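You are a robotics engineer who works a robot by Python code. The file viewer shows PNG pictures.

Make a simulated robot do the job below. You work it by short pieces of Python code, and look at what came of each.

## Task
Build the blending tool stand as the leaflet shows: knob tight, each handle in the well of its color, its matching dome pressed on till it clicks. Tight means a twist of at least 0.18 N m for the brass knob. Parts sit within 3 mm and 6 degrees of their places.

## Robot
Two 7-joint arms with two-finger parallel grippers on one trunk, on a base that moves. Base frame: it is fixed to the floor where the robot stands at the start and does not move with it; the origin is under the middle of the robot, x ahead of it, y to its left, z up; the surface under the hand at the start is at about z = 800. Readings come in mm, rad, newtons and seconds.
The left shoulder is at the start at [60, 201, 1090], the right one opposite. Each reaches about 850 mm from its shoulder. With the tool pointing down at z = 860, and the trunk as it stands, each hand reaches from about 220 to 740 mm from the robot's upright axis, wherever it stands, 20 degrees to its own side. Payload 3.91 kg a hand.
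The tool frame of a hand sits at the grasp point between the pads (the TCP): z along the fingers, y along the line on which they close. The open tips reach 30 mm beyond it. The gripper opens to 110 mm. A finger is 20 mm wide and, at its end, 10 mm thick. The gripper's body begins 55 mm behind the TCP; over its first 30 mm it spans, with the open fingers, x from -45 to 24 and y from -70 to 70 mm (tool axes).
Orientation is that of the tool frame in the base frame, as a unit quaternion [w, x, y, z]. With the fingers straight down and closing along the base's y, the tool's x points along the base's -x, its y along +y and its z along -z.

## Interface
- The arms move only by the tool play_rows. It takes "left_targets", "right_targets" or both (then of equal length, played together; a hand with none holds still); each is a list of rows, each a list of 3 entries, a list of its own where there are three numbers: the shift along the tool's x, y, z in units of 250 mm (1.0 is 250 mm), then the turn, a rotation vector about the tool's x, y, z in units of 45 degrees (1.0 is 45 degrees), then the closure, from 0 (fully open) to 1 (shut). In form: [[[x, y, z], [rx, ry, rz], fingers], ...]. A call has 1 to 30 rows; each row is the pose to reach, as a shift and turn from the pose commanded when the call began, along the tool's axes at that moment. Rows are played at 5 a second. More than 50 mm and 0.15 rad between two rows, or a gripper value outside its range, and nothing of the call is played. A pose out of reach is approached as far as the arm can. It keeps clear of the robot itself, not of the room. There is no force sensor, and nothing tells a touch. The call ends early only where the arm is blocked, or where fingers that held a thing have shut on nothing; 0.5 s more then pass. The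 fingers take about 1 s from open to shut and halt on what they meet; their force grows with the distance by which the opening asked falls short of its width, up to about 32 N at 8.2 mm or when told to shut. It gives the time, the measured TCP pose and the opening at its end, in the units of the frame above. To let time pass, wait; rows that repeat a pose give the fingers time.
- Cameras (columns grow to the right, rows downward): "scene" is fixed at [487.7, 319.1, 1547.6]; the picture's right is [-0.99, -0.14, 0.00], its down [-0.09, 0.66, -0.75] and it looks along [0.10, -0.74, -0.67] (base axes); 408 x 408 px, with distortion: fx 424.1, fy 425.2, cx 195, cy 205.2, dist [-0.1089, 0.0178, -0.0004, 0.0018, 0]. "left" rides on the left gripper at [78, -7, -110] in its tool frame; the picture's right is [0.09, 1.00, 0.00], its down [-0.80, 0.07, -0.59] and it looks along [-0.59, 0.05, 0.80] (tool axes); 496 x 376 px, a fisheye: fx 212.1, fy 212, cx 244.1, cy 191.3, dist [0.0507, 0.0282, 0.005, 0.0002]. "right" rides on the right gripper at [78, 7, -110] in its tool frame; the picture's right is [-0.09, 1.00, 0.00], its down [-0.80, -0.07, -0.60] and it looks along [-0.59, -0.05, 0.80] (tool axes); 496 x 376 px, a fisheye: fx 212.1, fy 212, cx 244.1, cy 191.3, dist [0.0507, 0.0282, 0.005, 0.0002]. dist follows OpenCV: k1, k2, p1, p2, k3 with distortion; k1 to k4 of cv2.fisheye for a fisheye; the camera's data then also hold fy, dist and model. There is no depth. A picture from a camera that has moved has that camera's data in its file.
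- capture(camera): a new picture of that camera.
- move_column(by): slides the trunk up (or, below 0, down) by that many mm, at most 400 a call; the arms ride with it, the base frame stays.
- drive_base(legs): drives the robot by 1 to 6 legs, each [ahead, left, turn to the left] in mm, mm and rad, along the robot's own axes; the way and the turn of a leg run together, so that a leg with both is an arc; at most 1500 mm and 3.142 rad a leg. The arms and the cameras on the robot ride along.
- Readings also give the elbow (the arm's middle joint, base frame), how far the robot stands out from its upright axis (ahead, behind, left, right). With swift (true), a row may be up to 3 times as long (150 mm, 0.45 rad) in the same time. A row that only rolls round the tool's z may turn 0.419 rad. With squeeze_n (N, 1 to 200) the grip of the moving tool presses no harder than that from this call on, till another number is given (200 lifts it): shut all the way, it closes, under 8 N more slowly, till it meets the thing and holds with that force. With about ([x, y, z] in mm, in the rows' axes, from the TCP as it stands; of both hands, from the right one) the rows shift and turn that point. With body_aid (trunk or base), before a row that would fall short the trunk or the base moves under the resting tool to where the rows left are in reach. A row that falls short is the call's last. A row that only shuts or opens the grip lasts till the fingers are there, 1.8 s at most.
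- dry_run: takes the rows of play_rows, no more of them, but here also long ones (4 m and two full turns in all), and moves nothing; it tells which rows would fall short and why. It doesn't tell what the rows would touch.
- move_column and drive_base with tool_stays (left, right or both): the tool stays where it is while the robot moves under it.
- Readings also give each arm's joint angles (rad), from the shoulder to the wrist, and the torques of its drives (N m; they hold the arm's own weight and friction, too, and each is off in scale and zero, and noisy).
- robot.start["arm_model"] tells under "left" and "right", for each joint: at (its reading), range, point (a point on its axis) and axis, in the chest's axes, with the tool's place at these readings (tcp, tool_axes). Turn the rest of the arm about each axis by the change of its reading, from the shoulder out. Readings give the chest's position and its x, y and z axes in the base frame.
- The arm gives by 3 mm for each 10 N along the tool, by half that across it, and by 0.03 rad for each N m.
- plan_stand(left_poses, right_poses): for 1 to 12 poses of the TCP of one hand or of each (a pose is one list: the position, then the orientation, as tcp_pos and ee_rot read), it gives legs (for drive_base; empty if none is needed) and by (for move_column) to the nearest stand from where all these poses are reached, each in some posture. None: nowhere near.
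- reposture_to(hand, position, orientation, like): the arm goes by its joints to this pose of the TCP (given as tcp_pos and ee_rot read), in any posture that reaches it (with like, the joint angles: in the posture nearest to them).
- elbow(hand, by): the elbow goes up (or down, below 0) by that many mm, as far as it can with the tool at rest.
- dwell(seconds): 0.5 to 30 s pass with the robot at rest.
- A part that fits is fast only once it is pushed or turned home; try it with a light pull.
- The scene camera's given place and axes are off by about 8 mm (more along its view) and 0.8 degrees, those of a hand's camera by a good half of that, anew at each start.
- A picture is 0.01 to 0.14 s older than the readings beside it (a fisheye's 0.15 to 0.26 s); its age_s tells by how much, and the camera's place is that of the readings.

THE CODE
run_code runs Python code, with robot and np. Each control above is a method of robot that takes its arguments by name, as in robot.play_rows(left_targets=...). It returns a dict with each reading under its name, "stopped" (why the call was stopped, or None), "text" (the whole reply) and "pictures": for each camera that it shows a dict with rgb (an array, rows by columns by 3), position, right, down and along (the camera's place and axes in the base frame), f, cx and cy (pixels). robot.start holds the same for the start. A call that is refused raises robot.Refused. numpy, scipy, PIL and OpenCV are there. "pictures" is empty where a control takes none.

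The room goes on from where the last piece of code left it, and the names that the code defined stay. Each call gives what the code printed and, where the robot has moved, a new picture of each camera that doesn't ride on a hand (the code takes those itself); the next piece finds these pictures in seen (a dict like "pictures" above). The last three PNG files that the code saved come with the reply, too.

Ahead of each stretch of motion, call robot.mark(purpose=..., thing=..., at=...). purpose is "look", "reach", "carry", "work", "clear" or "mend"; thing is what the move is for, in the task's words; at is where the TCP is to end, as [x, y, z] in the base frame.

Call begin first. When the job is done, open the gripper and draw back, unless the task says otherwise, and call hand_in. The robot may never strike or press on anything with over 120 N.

Request:
begin()

```text
The code runs in /workdir/runs/start0.
time: 0.0
left_tcp_pos: [376.8, -30.6, 1153.9]
left_ee_rot: [-0.001, 0.001, 1.0, 0.001]
left_gripper_width: 109.9
left_joint angles: [-0.831, 0.482, -0.077, 1.506, -0.218, 1.403, 0.822]
left_joint torques: [-3.3, -9.33, 1.46, -6.35, 0.04, 0.05, 0.02]
left_elbow: [168.5, 198.0, 1410.8]
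right_tcp_pos: [305.9, -412.2, 1146.6]
right_ee_rot: [-0.001, 0.0, 1.0, 0.001]
right_gripper_width: 110.1
right_joint angles: [0.475, -0.129, 0.052, 1.752, -0.318, 1.381, -0.384]
right_joint torques: [-1.09, -6.03, 2.1, -6.38, 0.0, 0.06, -0.09]
right_elbow: [20.5, -297.0, 1410.7]
trunk travel left (down, up): [-534.0, 56.0]
robot x, y, heading: [-3.0, 0.4, -0.002]
stands out: [429.0, 287.0, 298.0, 483.0]
chest position: [1.7, -0.5, 1089.1]
chest axes: [[1.0, 0.0, -0.0011], [0.0, 1.0, 0.0009], [0.0011, -0.0009, 1.0]]
at 0 s; pictures: scene
```

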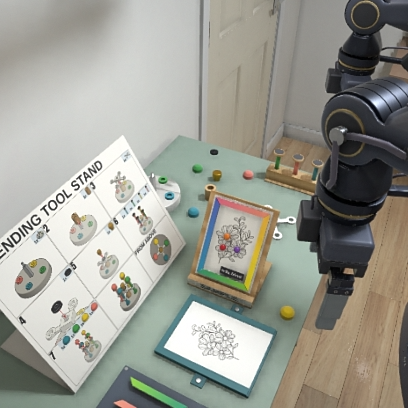

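```python
from PIL import Image
import cv2
print(robot.start.keys())
print(robot.start['arm_model'])
def save(p,name,scale=2,crop=None):
    im=Image.fromarray(np.asarray(p['rgb']).astype(np.uint8))
    if crop: im=im.crop(crop)
    im=im.resize((int(im.width*scale),int(im.height*scale)),Image.LANCZOS); im.save(name)
pics={}
for c in ['scene','left','right']:
    r=robot.capture(camera=c); p=r['pictures'][c]; pics[c]=p
    print({k:v for k,v in p.items() if k!='rgb'})
    save(p,c+'.png',3 if c=='scene' else 2.5)
```

```text
dict_keys(['stopped', 'text', 'time', 'left_tcp_pos', 'left_ee_rot', 'left_gripper_width', 'left_joint angles', 'left_joint torques', 'left_elbow', 'right_tcp_pos', 'right_ee_rot', 'right_gripper_width', 'right_joint angles', 'right_joint torques', 'right_elbow', 'trunk travel left (down, up)', 'robot x, y, heading', 'stands out', 'chest position', 'chest axes', 'pictures', 'arm_model'])
{'left': {'at': [-0.8313, 0.48223, -0.07749, 1.50692, -0.21886, 1.40255, 0.82222], 'range': [[-2.25147, 2.25147], [-1.46608, 2.05949], [-2.56563, 2.56563], [0.03491, 2.6529], [-2.86234, 2.86234], [-2.00713, 2.00713], [-3.00197, 3.00197]], 'point': [[59.0, 147.1, -151.0], [58.8, 202.4, 0.1], [90.4, 200.7, 96.4], [164.1, 196.6, 321.2], [231.1, 124.5, 304.7], [373.5, -28.8, 269.4], [373.6, -28.9, 199.4]], 'axis': [[-0.001, 0.3438, 0.9391], [0.7391, 0.6328, -0.2308], [-0.3115, 0.0172, -0.9501], [0.6907, 0.6908, -0.2139], [-0.6712, 0.7225, 0.166], [0.7327, 0.6806, 0.0002], [-0.0011, 0.0009, 1.0]], 'slides': [False, False, False, False, False, False, False], 'tcp': [373.7, -29.0, 64.4], 'tool_axes': [[-1.0, -0.0001, -0.0011], [0.0, 1.0, -0.0009], [0.0011, -0.0009, -1.0]]}, 'right': {'at': [0.47438, -0.12968, 0.05236, 1.75196, -0.31713, 1.38056, -0.3831], 'range': [[-2.25147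, 2.25147], [-1.46608, 2.05949], [-2.56563, 2.56563], [0.03491, 2.6529], [-2.86234, 2.86234], [-2.00713, 2.00713], [-3.00197, 3.00197]], 'point': [[59.0, -145.4, -150.8], [58.8, -200.4, 0.5], [47.0, -229.2, 97.0], [19.6, -296.3, 322.2], [110.5, -333.0, 303.5], [303.8, -410.9, 263.6], [303.9, -410.9, 193.6]], 'axis': [[0.001, 0.342, -0.9397], [0.4564, 0.8359, 0.3048], [-0.116, -0.2837, 0.9519], [0.4096, 0.8594, 0.3061], [0.911, -0.3672, -0.1878], [0.3739, 0.9275, -0.0002], [0.0012, -0.0007, -1.0]], 'slides': [False, False, False, False, False, False, False], 'tcp': [304.0, -411.0, 58.6], 'tool_axes': [[-1.0, 0.0, -0.0012], [0.0, 1.0, -0.0007], [0.0012, -0.0007, -1.0]]}}
{'position': array([ 487.7,  319.1, 1547.6]), 'right': array([-0.9905, -0.1378,  0.    ]), 'down': array([-0.0918,  0.6598, -0.7458]), 'along': array([ 0.1028, -0.7387, -0.6662]), 'f': 424.1, 'cx': 195.0, 'cy': 205.2, 'fy': 425.2, 'dist': array([-0.1089,  0.0178, -0.0004,  0.0018,  0.    ]), 'model': 'radial', 'age_s': 0.091}
{'position': array([ 299.8,  -37.6, 1263.5]), 'right': array([-0.0874,  0.9962,  0.0012]), 'down': array([0.8014, 0.0696, 0.594 ]), 'along': array([ 0.5916,  0.0528, -0.8045]), 'f': 212.1, 'cx': 244.1, 'cy': 191.3, 'fy': 212.0, 'dist': array([0.0507, 0.0282, 0.005 , 0.0002]), 'model': 'fisheye', 'age_s': 0.187}
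{'position': array([ 227.9, -407.2, 1256.6]), 'right': array([0.0884, 0.9961, 0.0017]), 'down': array([ 0.8016, -0.0721,  0.5935]), 'along': array([ 0.5912, -0.0511, -0.8049]), 'f': 212.1, 'cx': 244.1, 'cy': 191.3, 'fy': 212.0, 'dist': array([0.0507, 0.0282, 0.005 , 0.0002]), 'model': 'fisheye', 'age_s': 0.167}
at 0 s; pictures: scene.png, left.png, right.png
```

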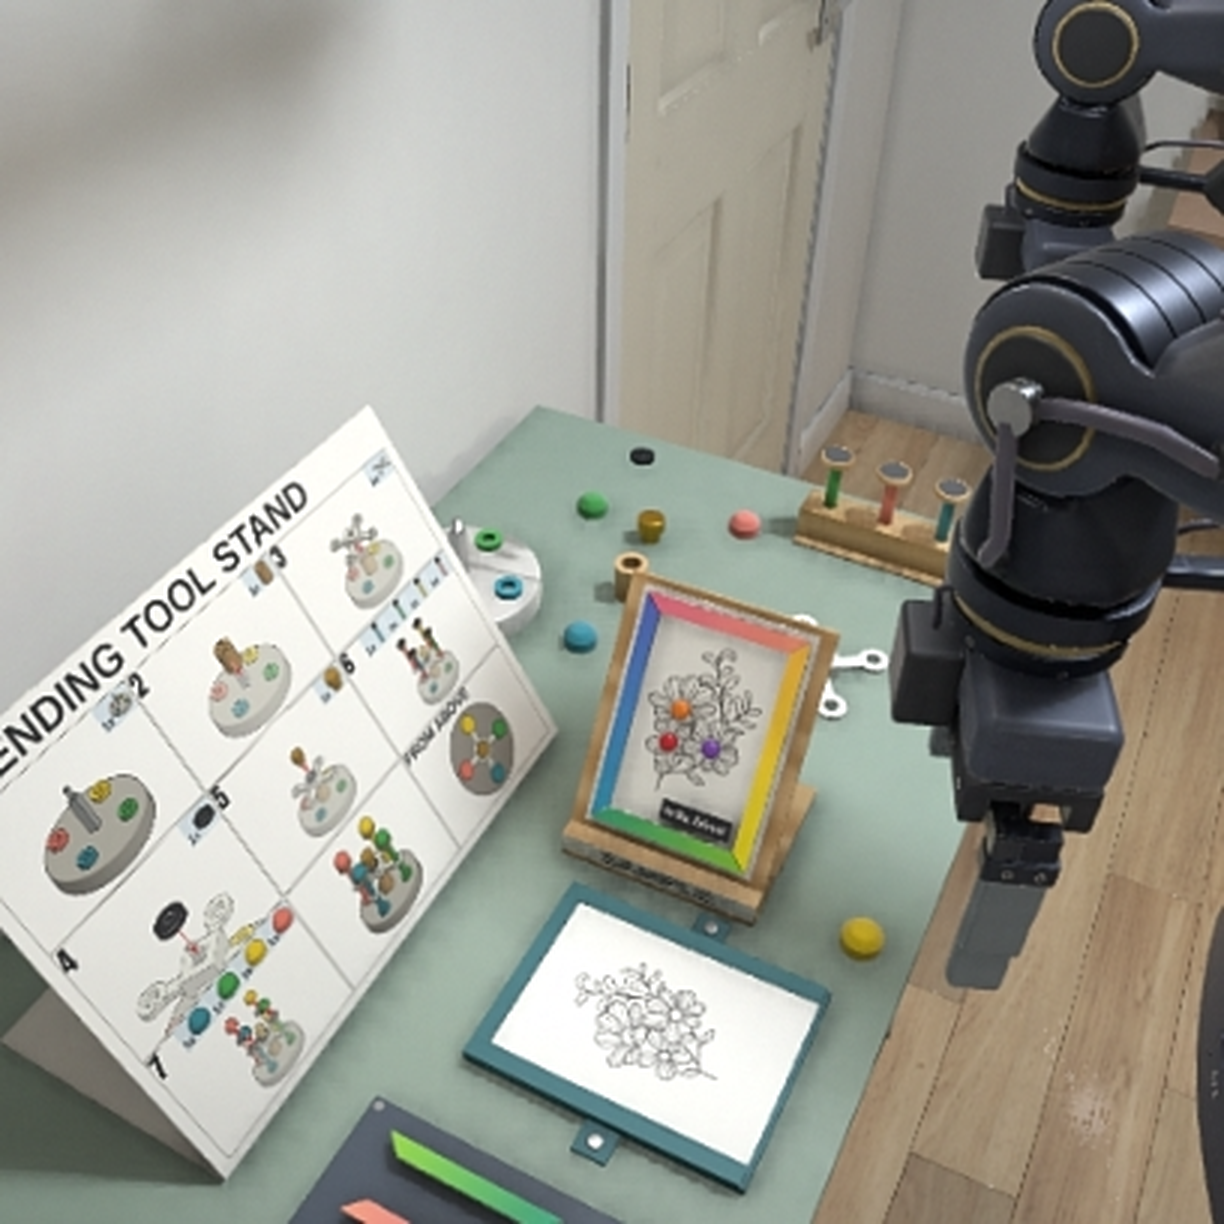

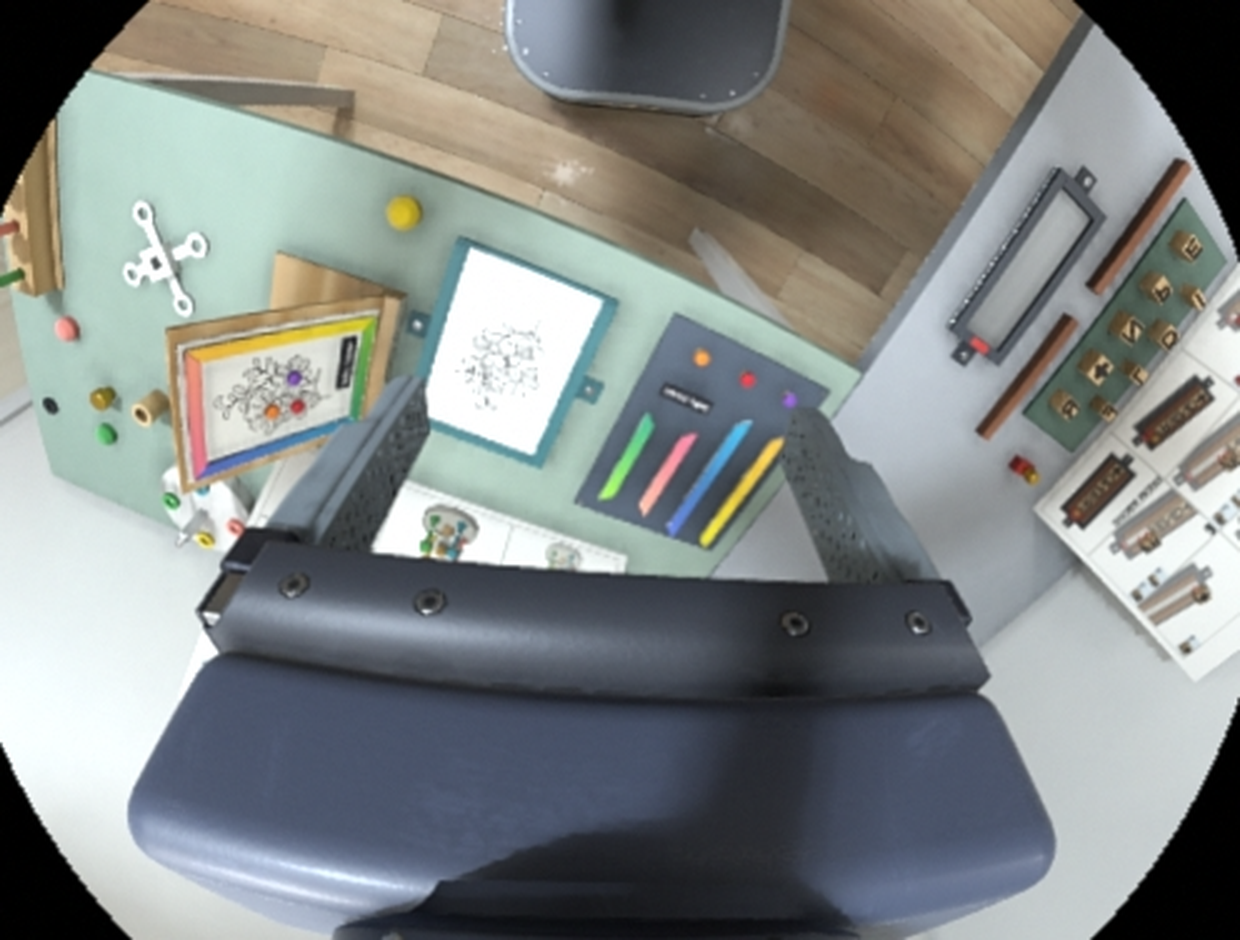

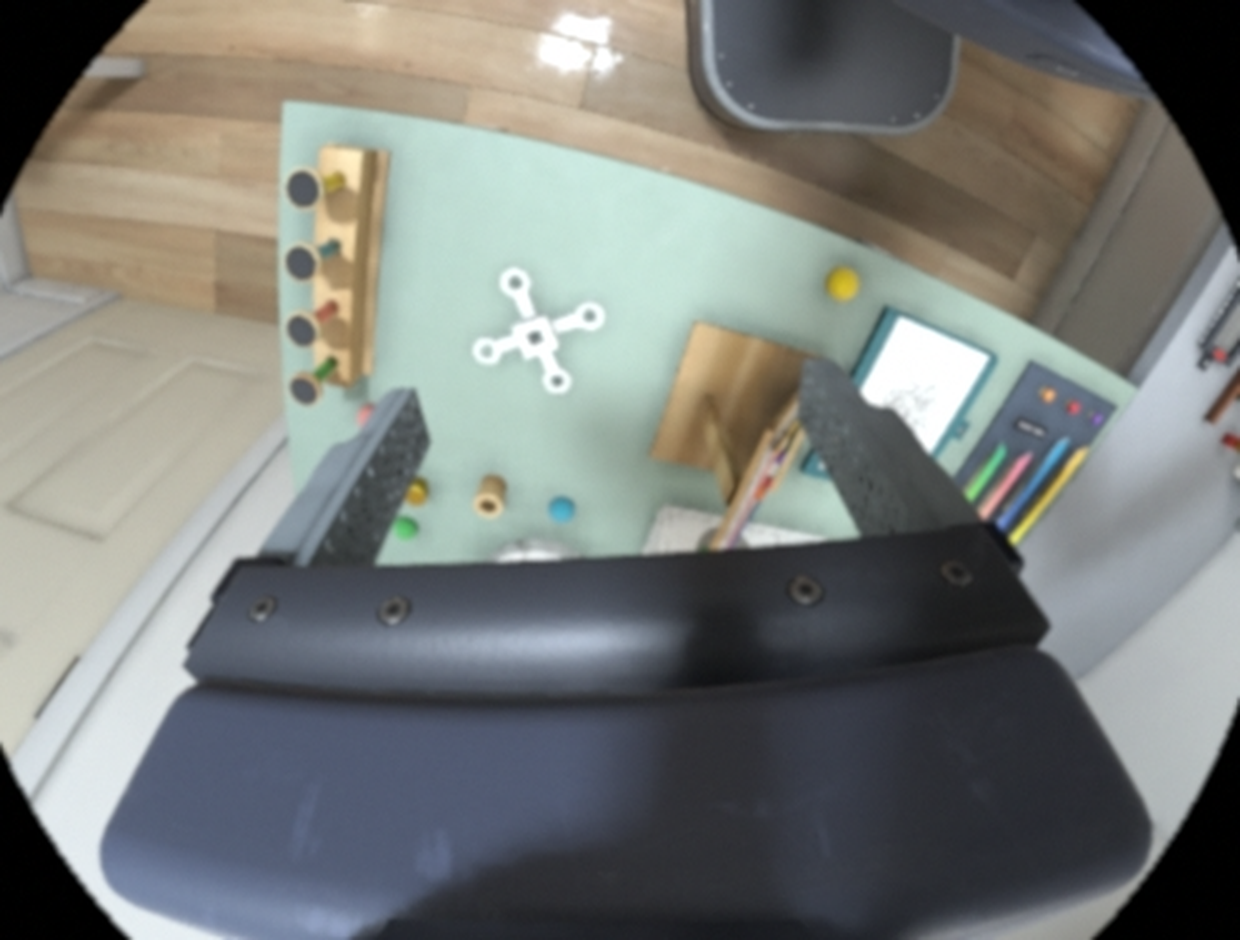

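```python
from scipy.spatial.transform import Rotation as Rot
def Rc(p):
    M=np.array([p['right'],p['down'],p['along']]).T
    u,s,vt=np.linalg.svd(M); return u@vt
def Kc(p): return np.array([[p['f'],0,p['cx']],[0,p['fy'],p['cy']],[0,0,1]])
def ray(p,u,v):
    pt=np.array([[[u,v]]],float)
    if p['model']=='fisheye':
        x=(u-p['cx'])/p['f']; y=(v-p['cy'])/p['fy']; rd=np.hypot(x,y); k=p['dist']; th=rd
        for _ in range(20):
            f=th*(1+k[0]*th**2+k[1]*th**4+k[2]*th**6+k[3]*th**8)-rd
            df=1+3*k[0]*th**2+5*k[1]*th**4+7*k[2]*th**6+9*k[3]*th**8
            th-=f/df
        d=np.array([np.sin(th)*x/max(rd,1e-9),np.sin(th)*y/max(rd,1e-9),np.cos(th)])
    else:
        n=cv2.undistortPoints(pt,Kc(p),np.array(p['dist']))[0,0]; d=np.array([n[0],n[1],1.]); d/=np.linalg.norm(d)
    return Rc(p)@d
def hit(p,u,v,z):
    d=ray(p,u,v); o=np.array(p['position']); return o+d*(z-o[2])/d[2]
def proj(p,P):
    P=np.asarray(P,float); sh=P.shape[:-1]; Q=(P.reshape(-1,3)-p['position'])@Rc(p)
    if p['model']=='fisheye':
        r=np.hypot(Q[:,0],Q[:,1]); th=np.arctan2(r,Q[:,2]); k=p['dist']
        rd=th*(1+k[0]*th**2+k[1]*th**4+k[2]*th**6+k[3]*th**8); r=np.maximum(r,1e-9)
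        uv=np.c_[p['f']*rd*Q[:,0]/r+p['cx'],p['fy']*rd*Q[:,1]/r+p['cy']]
    else:
        uv=cv2.projectPoints(Q,np.zeros(3),np.zeros(3),Kc(p),np.array(p['dist']))[0][:,0]
    return uv.reshape(*sh,2)
def tri(obs):
    A=np.zeros((3,3));b=np.zeros(3)
    for p,u,v in obs:
        d=ray(p,u,v);M=np.eye(3)-np.outer(d,d);A+=M;b+=M@p['position']
    X=np.linalg.solve(A,b)
    return X,[np.round(proj(p,X)-[u,v],1) for p,u,v in obs]
np.set_printoptions(precision=2,suppress=True)
S=pics['scene']
ims=[robot.capture(camera='scene')['pictures']['scene']['rgb'].astype(float) for _ in range(6)]
print(np.std(ims,axis=0).mean())
S=dict(S); S['rgb']=np.mean(ims,axis=0)
# leaflet corners
BL=hit(S,224/3,1179/3,800); BR=hit(S,557/3,733/3,800)
print(BL,BR,np.linalg.norm(BL-BR))
ex=(BR-BL)/np.linalg.norm(BR-BL)
d=ray(S,367/3,405/3); t=((BR-S['position'])@ex)/(d@ex); TR=S['position']+t*d; print(TR)
ey=TR-BR; print(np.linalg.norm(ey))
W=1500;H=int(W*np.linalg.norm(ey)/np.linalg.norm(BR-BL))
uu,vv=np.meshgrid(np.linspace(0,1,W),np.linspace(1,0,H))
P=BL+uu[...,None]*(BR-BL)+vv[...,None]*ey
m=proj(S,P).astype(np.float32)
out=cv2.remap(S['rgb'].astype(np.float32),m[...,0],m[...,1],cv2.INTER_LANCZOS4)
Image.fromarray(np.clip(out,0,255).astype(np.uint8)).save('leaf.png')
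save(S,'parts.png',7,(140,130,330,250))
```

```text
0.697183010252444
[748.95  24.16 800.  ] [ 605.87 -367.42  800.  ] 416.9004880296811
[ 746.3  -418.73 1062.4 ]
302.00350725682586
at 0 s; pictures: leaf.png, parts.png
```

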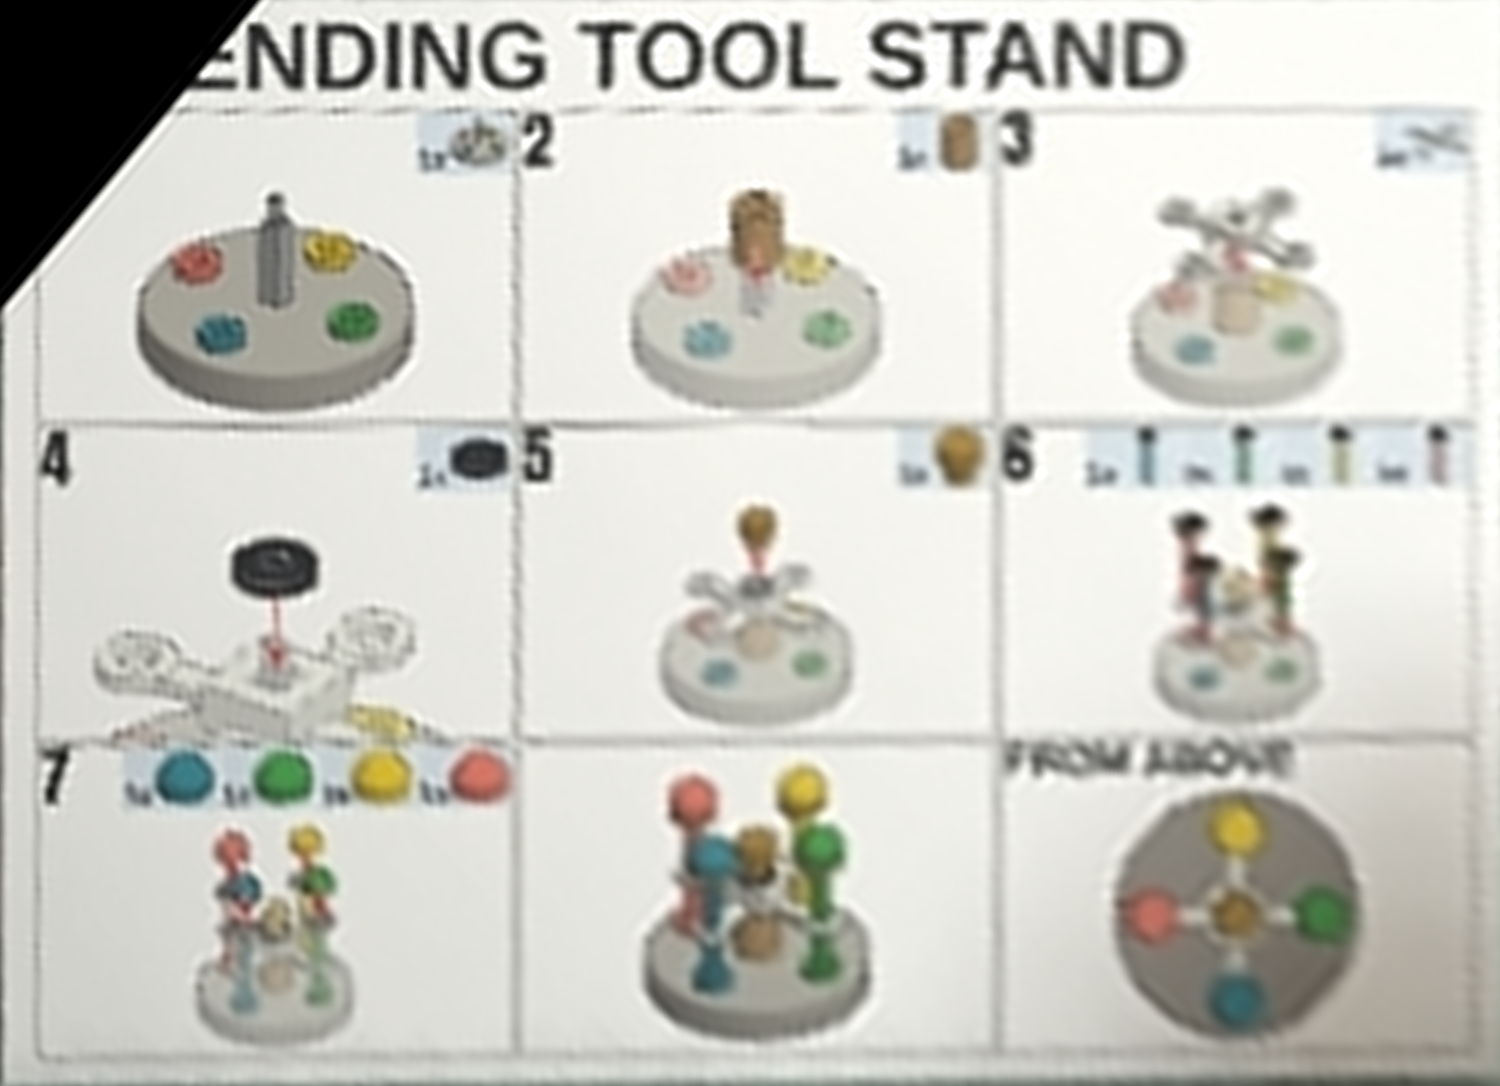

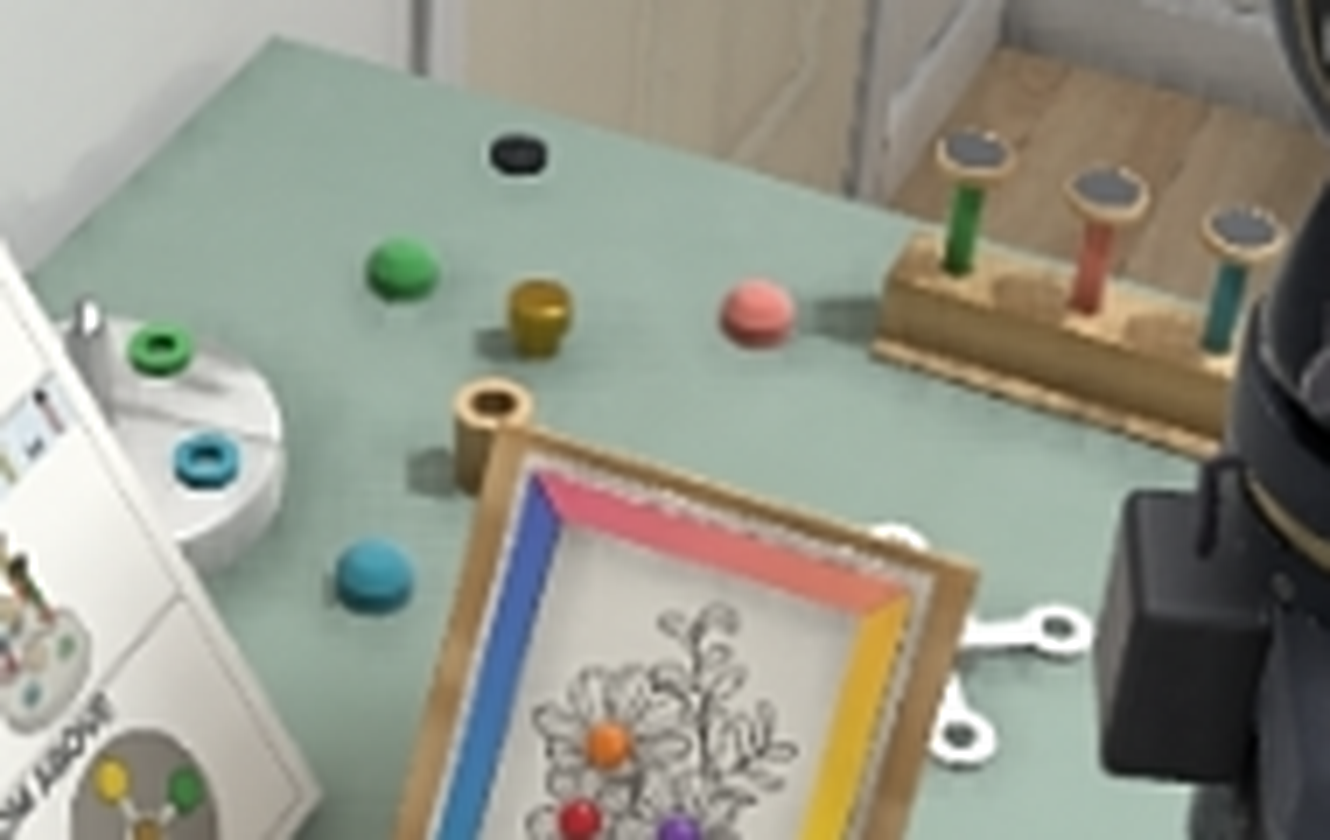

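```python
L=pics['left'];R0=pics['right']
def s7(x,y): return (S,140+(x+.5)/7-.5,130+(y+.5)/7-.5)
def l25(x,y): return (L,(x+.5)/2.5-.5,(y+.5)/2.5-.5)
def r25(x,y): return (R0,(x+.5)/2.5-.5,(y+.5)/2.5-.5)
def s3(x,y): return (S,(x+.5)/3-.5,(y+.5)/3-.5)
T={'washer':[s7(519,155),l25(51,405)],'gdome':[s7(402,270),l25(107,434),r25(405,527)],'knob':[s7(540,305),l25(101,398),r25(415,492)],
'pdome':[s7(757,315),l25(66,328)],'sleevetop':[s7(493,402),l25(144,414),r25(488,505)],'bdome':[s7(374,577),r25(562,509)],
'ydome':[s3(862,938),l25(403,212),r25(842,284)],'gwell':[s7(160,345),l25(171,500)],'post':[s7(88,308),l25(179,543)],
'gh':[s7(975,151),r25(303,390)],'ph':[s7(1107,188),r25(300,330)],'bh':[s7(1243,228),r25(300,263)],
'c1':[s7(1057,628),l25(143,212),r25(514,283)],'c2':[s7(960,735),l25(195,244),r25(590,316)],
'frameTL':[s7(510,425),l25(185,492)],'frameTR':[s7(978,568),l25(166,329)]}
for k,o in T.items(): print(k,*tri(o))
for n,(x,y) in dict(a=(283,101),b=(700,182),c=(1135,385),d=(292,470)).items(): print(n,hit(*r25(x,y),800))
print(hit(*s7(275,37),800),hit(*s7(40,270),800))
print(hit(*l25(204,539),830),hit(*l25(236,527),830),hit(*l25(171,500),830),hit(*s7(207,455),830))
def ortho(p,cx,cy,z,half,n=900,name=None,grid=10):
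    # up=+x, left=+y
    a=np.linspace(half,-half,n); yy,xx=np.meshgrid(cy+a,cx+a)
    m=proj(p,np.dstack([xx,yy,np.full_like(xx,z)])).astype(np.float32)
    o=np.clip(cv2.remap(np.asarray(p['rgb']).astype(np.float32),m[...,0],m[...,1],cv2.INTER_CUBIC),0,255).astype(np.uint8)
    if name: Image.fromarray(o).save(name)
    return o
ortho(R0,400,-500,800,400,1000,'o1.png');ortho(L,400,-500,800,400,1000,'o2.png');ortho(S,400,-500,800,400,1000,'o3.png');
```

```text
washer [ 579.27 -756.5   805.17] [array([ 0.1, -0.3]), array([ 0.2, -0.1])]
gdome [ 627.25 -695.76  784.92] [array([-1.4, -0.9]), array([-0.7, -2. ]), array([1. , 0.4])]
knob [ 563.8  -657.21  799.97] [array([-1.3, -0.4]), array([-0.8, -1.7]), array([0.8, 0.5])]
pdome [ 470.74 -653.15  809.51] [array([ 0.1, -0.8]), array([ 0.8, -0.2])]
sleevetop [ 573.91 -568.56  818.72] [array([-1.4, -0.3]), array([-0.9, -1.6]), array([0.8, 0.4])]
bdome [ 607.16 -495.8   789.39] [array([-0.3, -0.4]), array([ 0.2, -0.4])]
ydome [ 367.32 -208.4   798.48] [array([-0.1, -0.8]), array([ 1.2, -1.8]), array([-0.5,  1.5])]
gwell [ 701.81 -572.82  829.21] [array([ 0. , -0.2]), array([ 0.1, -0.1])]
post [ 715.07 -520.53  887.86] [array([ 0.1, -0.8]), array([ 0.6, -0.3])]
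gh [ 390.23 -695.36  867.47] [array([-0.2, -0.3]), array([ 0.2, -0.4])]
ph [ 337.12 -678.08  865.75] [array([0., 0.]), array([-0. ,  0.1])]
bh [ 283.66 -658.82  864.78] [array([0.4, 0.3]), array([-0.2,  0.6])]
c1 [ 351.38 -505.1   787.09] [array([-0.3, -0.3]), array([ 0.3, -2. ]), array([0. , 1.8])]
c2 [ 388.24 -440.01  792.32] [array([-0.2, -0.6]), array([ 0.7, -1.9]), array([-0.1,  1.7])]
frameTL [ 545.17 -356.87  986.11] [array([ 0. , -0.8]), array([ 0.8, -0.4])]
frameTR [ 407.82 -316.48  983.98] [array([-0.1, -1.3]), array([ 1.4, -0.7])]
a [ 151.24 -672.42  800.  ]
b [ 271.37 -337.78  800.  ]
c [477.4  222.39 800.  ]
d [ 516.81 -806.96  800.  ]
[ 702.56 -842.68  800.  ] [ 770.39 -651.33  800.  ]
[ 766.13 -546.39  830.  ] [ 736.01 -479.67  830.  ] [ 701.41 -572.58  830.  ] [ 671.13 -508.51  830.  ]
at 0 s; pictures: o1.png, o2.png, o3.png
```

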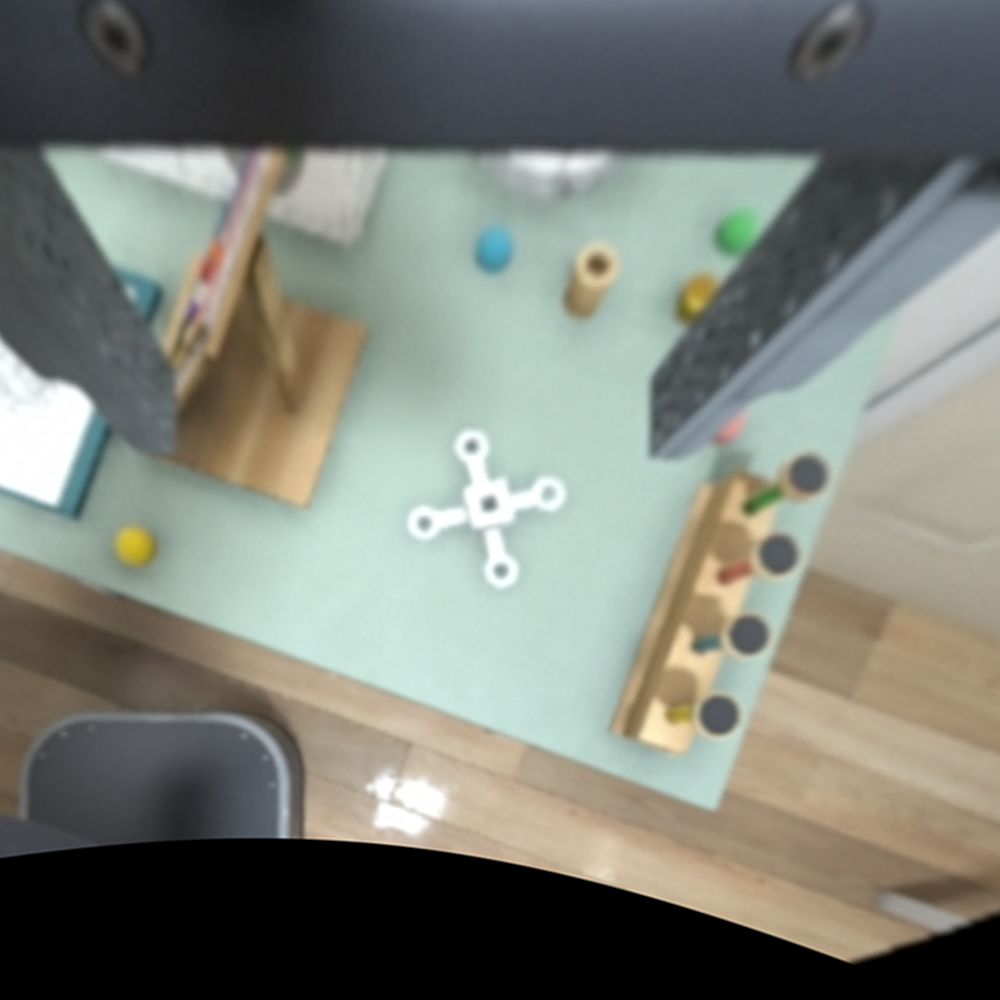

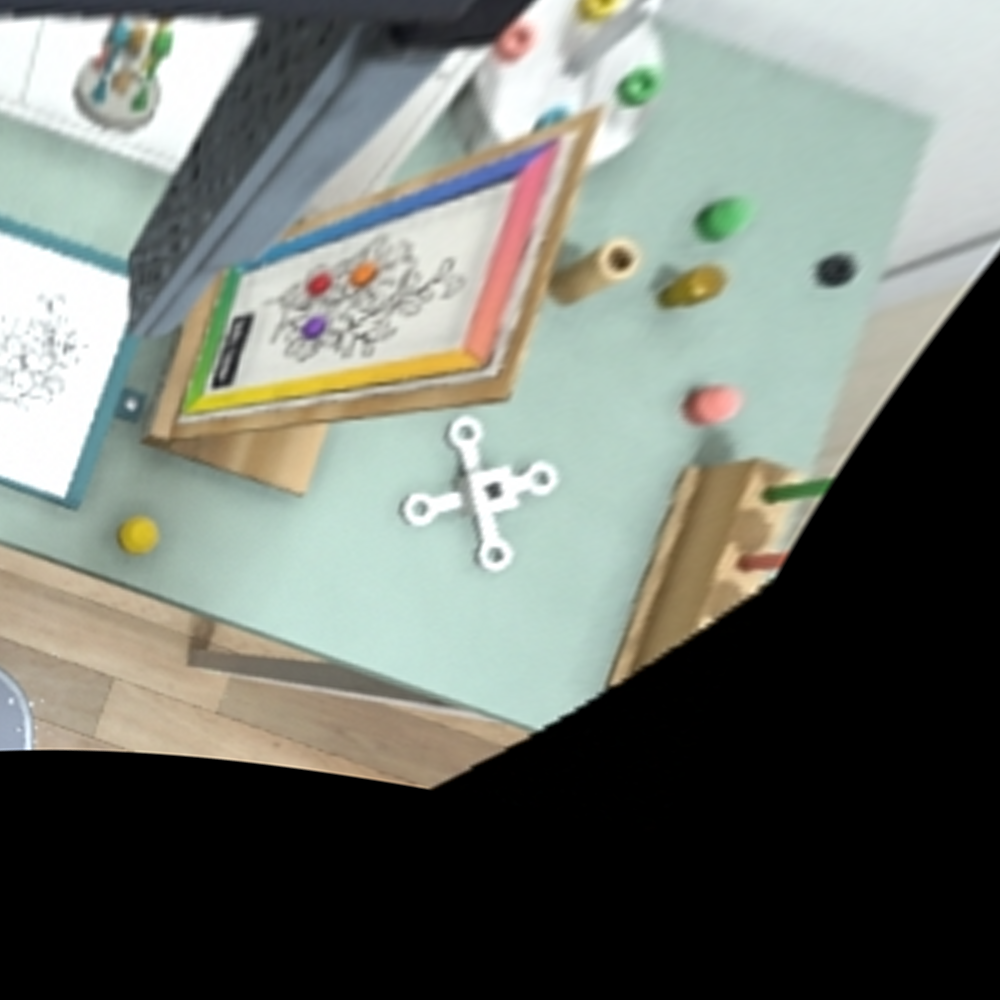

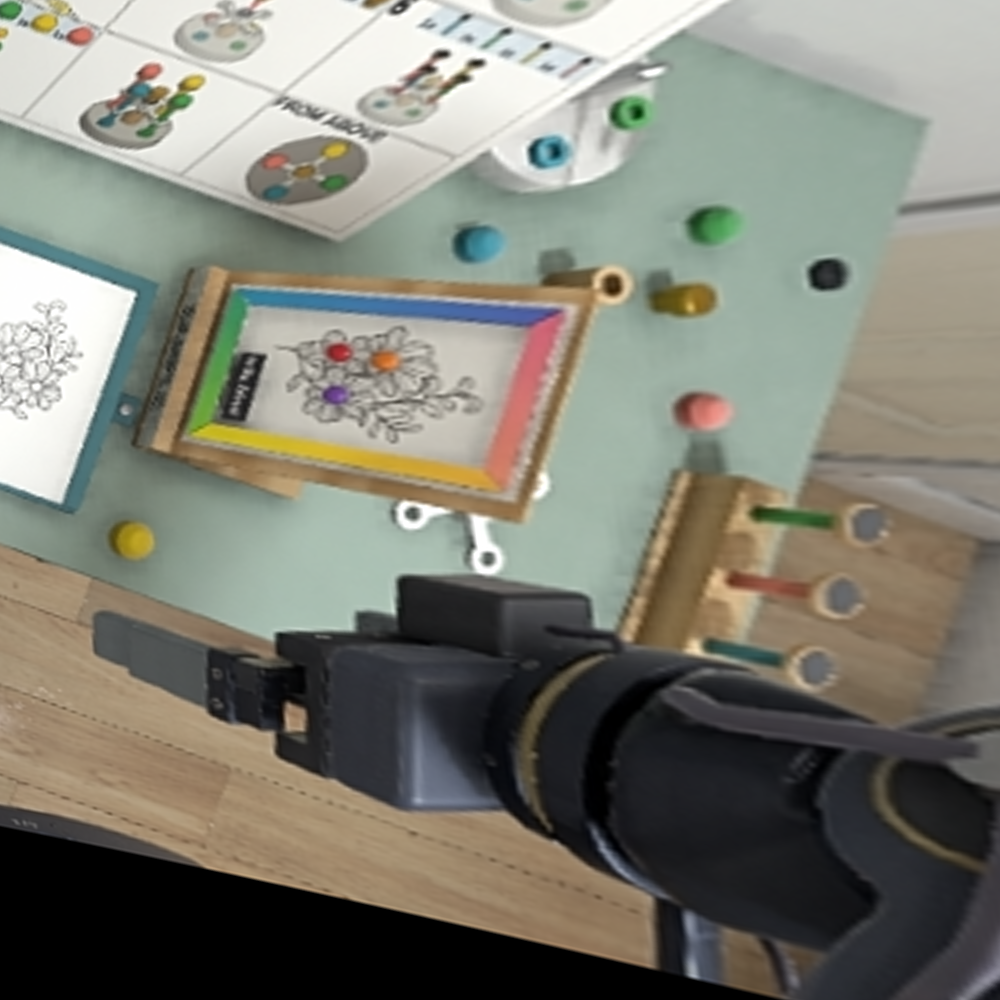

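```python
def avgcap(c,n=3):
    ps=[robot.capture(camera=c)['pictures'][c] for _ in range(n)]
    p=dict(ps[-1]); p['rgb']=np.mean([q['rgb'].astype(float) for q in ps],axis=0); return p
nv=np.array([np.cos(np.radians(20)),-np.sin(np.radians(20)),0]); tv=np.array([np.sin(np.radians(20)),np.cos(np.radians(20)),0])
def nt(P): return np.array([P@nv,P@tv,P[2]])
for nm,o in dict(leg1=l25(352,92),leg2=l25(352,106),leg3=l25(697,232),wall=s3(852,410),wall2=s3(790,470),w3=s3(975,440),w4=r25(285,430),w5=r25(20,290),w6=r25(143,70)).items():
    P=hit(*o,0);print(nm,P,nt(P))
print(tri([l25(548,88),r25(751,106)]),tri([l25(730,91),r25(915,113)]))
for z in (250,300):
  for o in [l25(505,20),l25(640,113),l25(790,10),r25(690,20),r25(830,133),r25(957,50)]: print(z,hit(*o,z))
for o in [r25(895,2),r25(960,33),r25(1050,70),r25(1140,97)]: print([hit(*o,z) for z in (800,900,1000,1100)])
def qyaw(a):
    R=Rot.from_euler('z',a,degrees=True)*Rot.from_matrix(np.diag([-1,1,-1.])); q=R.as_quat(); return [q[3],q[0],q[1],q[2]]
poses=[[766,-546,1020]+qyaw(-20),[715,-522,860]+qyaw(-20),[579,-756,830]+qyaw(-20),[230,-640,880]+qyaw(-90),[367,-208,830]+qyaw(0),[397,-490,830]+qyaw(0)]
print(robot.plan_stand(right_poses=poses)['text'])
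save(R0,'a.png',5,(260,0,496,120)); save(L,'b.png',4,(20,0,340,130)); save(S,'c.png',4,(280,150,408,408))
```

```text
leg1 [ 214.06 -621.01    0.  ] [ 413.55 -510.35    0.  ]
leg2 [ 245.22 -622.63    0.  ] [ 443.38 -501.21    0.  ]
leg3 [501.51 181.95   0.  ] [409.04 342.5    0.  ]
wall [  230.22 -2168.18     0.  ] [  957.9  -1958.69     0.  ]
wall2 [  365.16 -1913.46     0.  ] [  997.57 -1673.17     0.  ]
w3 [  -36.75 -2087.43     0.  ] [  679.41 -1974.11     0.  ]
w4 [  876.2  -1463.15     0.  ] [ 1323.78 -1075.23     0.  ]
w5 [  228.96 -2311.47     0.  ] [ 1005.72 -2093.76     0.  ]
w6 [ -171.5  -1502.78     0.  ] [  352.83 -1470.81     0.  ]
(array([ 207.84, -152.8 ,  215.28]), [array([ 0.6, -4.1]), array([-0.4,  4. ])]) (array([194.2 , 165.45, 228.17]), [array([ 0.3, -0.9]), array([-0.3,  0.9])])
250 [ 115.03 -229.52  250.  ]
250 [259.44  10.22 250.  ]
250 [ 44.09 242.71 250.  ]
250 [  43.   -258.47  250.  ]
250 [236.34 -13.08 250.  ]
250 [ 69.46 232.13 250.  ]
300 [ 124.15 -220.05  300.  ]
300 [261.43   7.86 300.  ]
300 [ 56.7  228.88 300.  ]
300 [  52.19 -265.86  300.  ]
300 [235.92 -32.66 300.  ]
300 [ 77.33 200.37 300.  ]
[array([ 124.25, -175.72,  800.  ]), array([ 146.95, -226.42,  900.  ]), array([ 169.65, -277.12, 1000.  ]), array([ 192.35, -327.81, 1100.  ])]
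[array([ 142.1 , -115.52,  800.  ]), array([ 160.89, -179.4 ,  900.  ]), array([ 179.68, -243.28, 1000.  ]), array([ 198.47, -307.16, 1100.  ])]
[array([159.92, -19.75, 800.  ]), array([ 174.81, -104.61,  900.  ]), array([ 189.7 , -189.46, 1000.  ]), array([ 204.58, -274.32, 1100.  ])]
[array([166.59,  94.09, 800.  ]), array([180.02, -15.7 , 900.  ]), array([ 193.45, -125.49, 1000.  ]), array([ 206.87, -235.27, 1100.  ])]
legs: [[150.0, -225.0, 0.0]]
by: 0.0
at 0 s; pictures: scene, a.png, b.png, c.png
```

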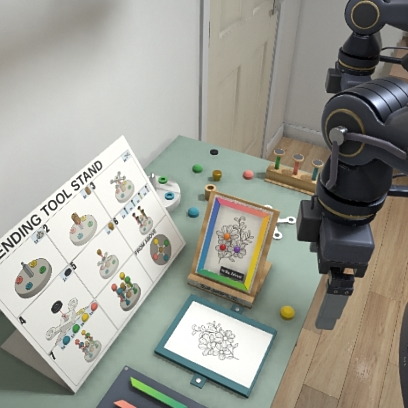

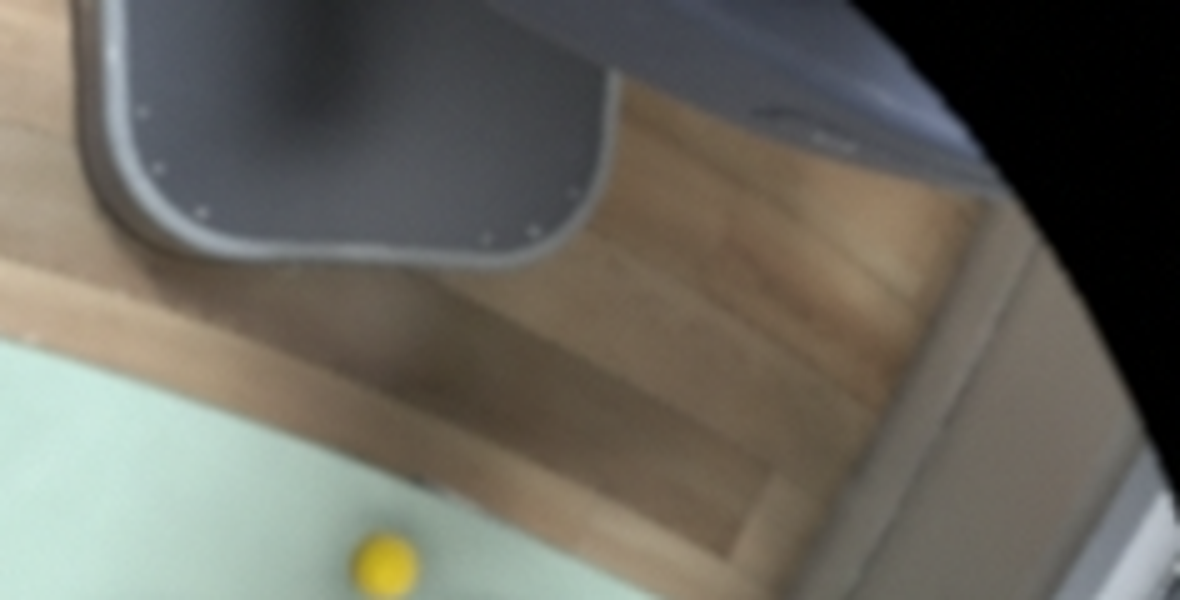

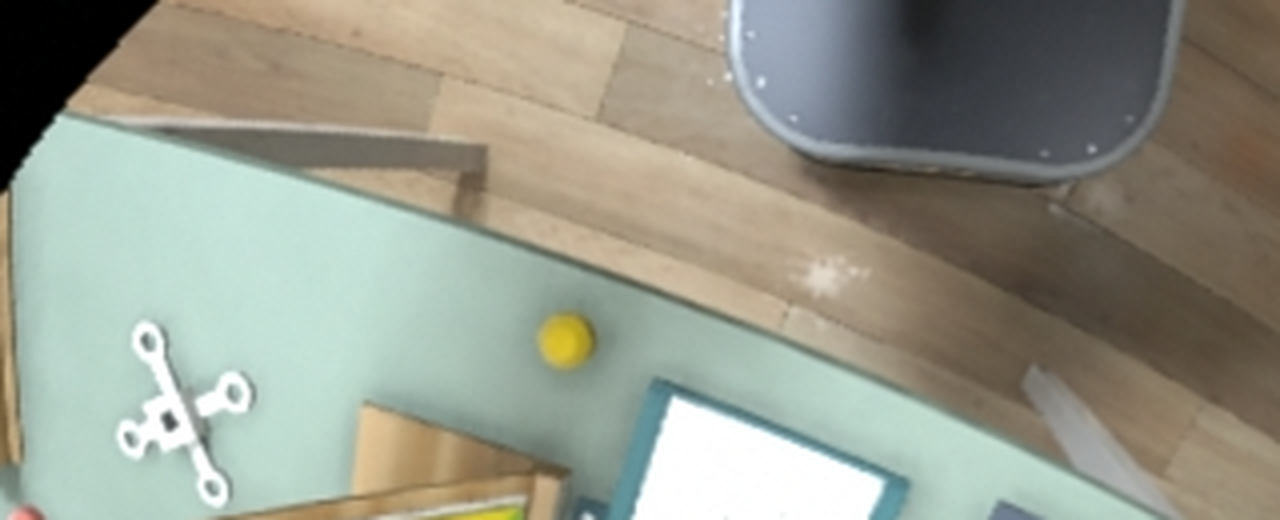

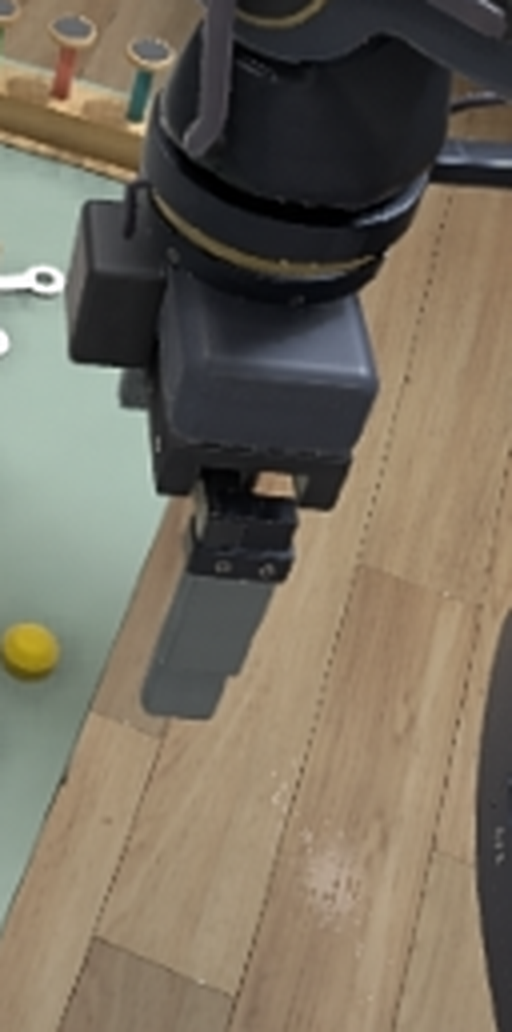

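```python
from scipy.ndimage import gaussian_filter1d
RD=Rot.from_matrix(np.diag([-1,1,-1.]))
def ori(yaw,tilt=0):  # tilt>0: fingers lean ahead, away from the camera side
    return Rot.from_euler('z',yaw,degrees=True)*Rot.from_euler('y',-tilt,degrees=True)*RD
def q2R(q): return Rot.from_quat([q[1],q[2],q[3],q[0]])
def R2q(R): q=R.as_quat(); return [q[3],q[0],q[1],q[2]]
last=robot.start
def meas(h='right',r=None):
    r=r or last; return np.array(r[h+'_tcp_pos'],float),q2R(r[h+'_ee_rot'])
cmd={h:[*meas(h),110.] for h in ('left','right')}
def resync(h='right'): cmd[h][0],cmd[h][1]=meas(h)
def plan(h,wps,v=42,w=0.125,n=None,smooth=0.6):
    p0,Rr,g0=cmd[h]
    pts=[np.r_[p0,0,0,0,g0]]
    for p,R,g in wps:
        pr=pts[-1]
        pts.append(np.r_[pr[:3] if p is None else p, pr[3:6] if R is None else (Rr.inv()*R).as_rotvec(), pr[6] if g is None else g])
    pts=np.array(pts); d=np.diff(pts,axis=0)
    c=np.maximum(np.maximum(np.linalg.norm(d[:,:3],axis=1)/v,np.linalg.norm(d[:,3:6],axis=1)/w),1e-3)
    s=np.r_[0,np.cumsum(c)]; ss=np.linspace(0,s[-1],2001)
    D=np.array([np.interp(ss,s,pts[:,i]) for i in range(7)]).T
    if len(wps)>1 and smooth>0:
        E=np.r_[2*D[0]-D[:0:-1],D,2*D[-1]-D[-2::-1]]
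        D=gaussian_filter1d(E,min(smooth/s[-1]*2000,300),axis=0)[2000:4001]
    if n is None: n=int(np.ceil(s[-1]+2))
    t=np.linspace(0,n,1001); vel=np.minimum(1,np.minimum(t,n-t)/2+1e-6); u=np.cumsum(vel); u=(u-u[0])/(u[-1]-u[0])
    uk=np.interp(np.arange(1,n+1),t,u)
    Q=np.array([np.interp(uk*s[-1],ss,D[:,i]) for i in range(7)]).T; Q[-1]=pts[-1]
    rows=[[(Rr.inv().apply(q[:3]-p0)/250).tolist(),(q[3:6]/(np.pi/4)).tolist(),float(np.clip(1-q[6]/110,0,1))] for q in Q]
    return rows,[pts[-1][:3].copy(),Rr*Rot.from_rotvec(pts[-1][3:6]),pts[-1][6]]
LOG=[]
def report(h='right'):
    p,R=meas(h)
    print('t',last['time'],'stop',last['stopped'],'| pos',p,'err',p-cmd[h][0],'rot err deg',np.degrees((R*cmd[h][1].inv()).as_rotvec()),'w',last[h+'_gripper_width'])
    print('   q',last[h+'_joint angles'],'tau',last[h+'_joint torques'],'elbow',last[h+'_elbow'],'chest',last['chest position'])
def go(wps,h='right',**k):
    global last
    ex={a:k.pop(a) for a in ('squeeze_n',) if a in k}
    rows,end=plan(h,wps,**k); assert len(rows)<=30,len(rows)
    last=robot.play_rows(**{h+'_targets':rows},**ex); cmd[h]=end; LOG.append((end,last)); report(h); return last
def dry(wps,h='right',**k):
    rows,end=plan(h,wps,**k); print(len(rows),robot.dry_run(**{h+'_targets':rows})['text'])
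rl,el=plan('left',[([430,190,1130],ori(-75),None)]); rr,er=plan('right',[([440,-350,1120],ori(-20),None)],n=len(rl))
print(len(rl),robot.dry_run(left_targets=rl,right_targets=rr)['text'])
```

```text
13 every row is in reach
at 0 s; pictures: scene
```

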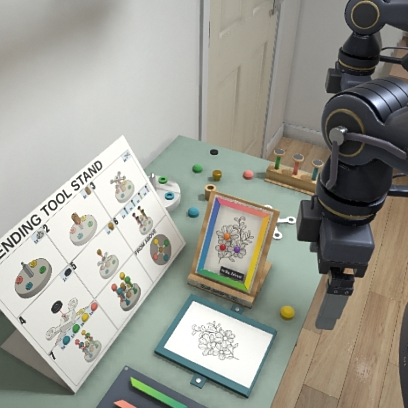

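```python
V={}
V['r0']=avgcap('right');V['l0']=avgcap('left');V['s0']=S
robot.mark(purpose='reach',thing='wooden sleeve (left hand goes out of the way)',at=[440,-350,1120])
last=robot.play_rows(left_targets=rl,right_targets=rr); cmd['left']=el;cmd['right']=er
report('left');report()
def snap(name,c='right',n=3):
    p=avgcap(c,n); V[name]=p
    if c!='scene': p['tcp'],p['R']=meas(c); p['w']=last[c+'_gripper_width']; p['cmd']=list(cmd[c])
    return p
V['r0']['tcp'],V['r0']['R']=meas('right',robot.start);V['l0']['tcp'],V['l0']['R']=meas('left',robot.start)
save(snap('l1','left'),'a.png',2.5);save(snap('r1'),'b.png',2.5);save(snap('s1','scene'),'c.png',3)
print(last['text'])
```

```text
t 3.8 stop None | pos [ 430.   190.4 1129.4] err [ 0.   0.4 -0.6] rot err deg [-0.05 -0.25  0.27] w 109.9
   q [-0.279, 0.248, -0.033, 1.655, -0.34, 1.337, -0.963] tau [-3.37, -7.7, 2.07, -6.09, 0.0, 0.01, 0.03] elbow [140.4, 292.7, 1406.7] chest [1.7, 0.3, 1090.2]
t 3.8 stop None | pos [ 439.8 -349.9 1121.9] err [-0.2  0.1  1.9] rot err deg [-0.23  0.04 -0.15] w 110.1
   q [0.295, 0.227, 0.176, 1.527, -0.398, 1.363, 0.305] tau [-2.51, -10.48, 2.45, -6.08, 0.01, -0.03, -0.08] elbow [130.6, -333.2, 1393.2] chest [1.7, 0.3, 1090.2]
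time: 3.8
left_tcp_pos: [430.0, 190.4, 1129.4]
left_ee_rot: [0.002, 0.607, 0.795, 0.001]
left_gripper_width: 109.9
left_joint angles: [-0.279, 0.248, -0.033, 1.655, -0.34, 1.337, -0.963]
left_joint torques: [-3.37, -7.7, 2.07, -6.09, 0.0, 0.01, 0.03]
left_elbow: [140.4, 292.7, 1406.7]
right_tcp_pos: [439.8, -349.9, 1121.9]
right_ee_rot: [0.0, 0.175, 0.985, -0.002]
right_gripper_width: 110.1
right_joint angles: [0.295, 0.227, 0.176, 1.527, -0.398, 1.363, 0.305]
right_joint torques: [-2.51, -10.48, 2.45, -6.08, 0.01, -0.03, -0.08]
right_elbow: [130.6, -333.2, 1393.2]
left joints allow a turn about the tool's z of: [2.094, -5.236]
right joints allow a turn about the tool's z of: [2.793, -3.316]
trunk travel left (down, up): [-534.0, 56.0]
robot x, y, heading: [-3.0, 0.4, -0.002]
stands out: [499.0, 287.0, 361.0, 419.0]
chest position: [1.7, 0.3, 1090.2]
chest axes: [[1.0, 0.0, -0.0015], [0.0, 1.0, 0.0003], [0.0015, -0.0003, 1.0]]
at 4 s; pictures: scene, a.png, b.png, c.png
```

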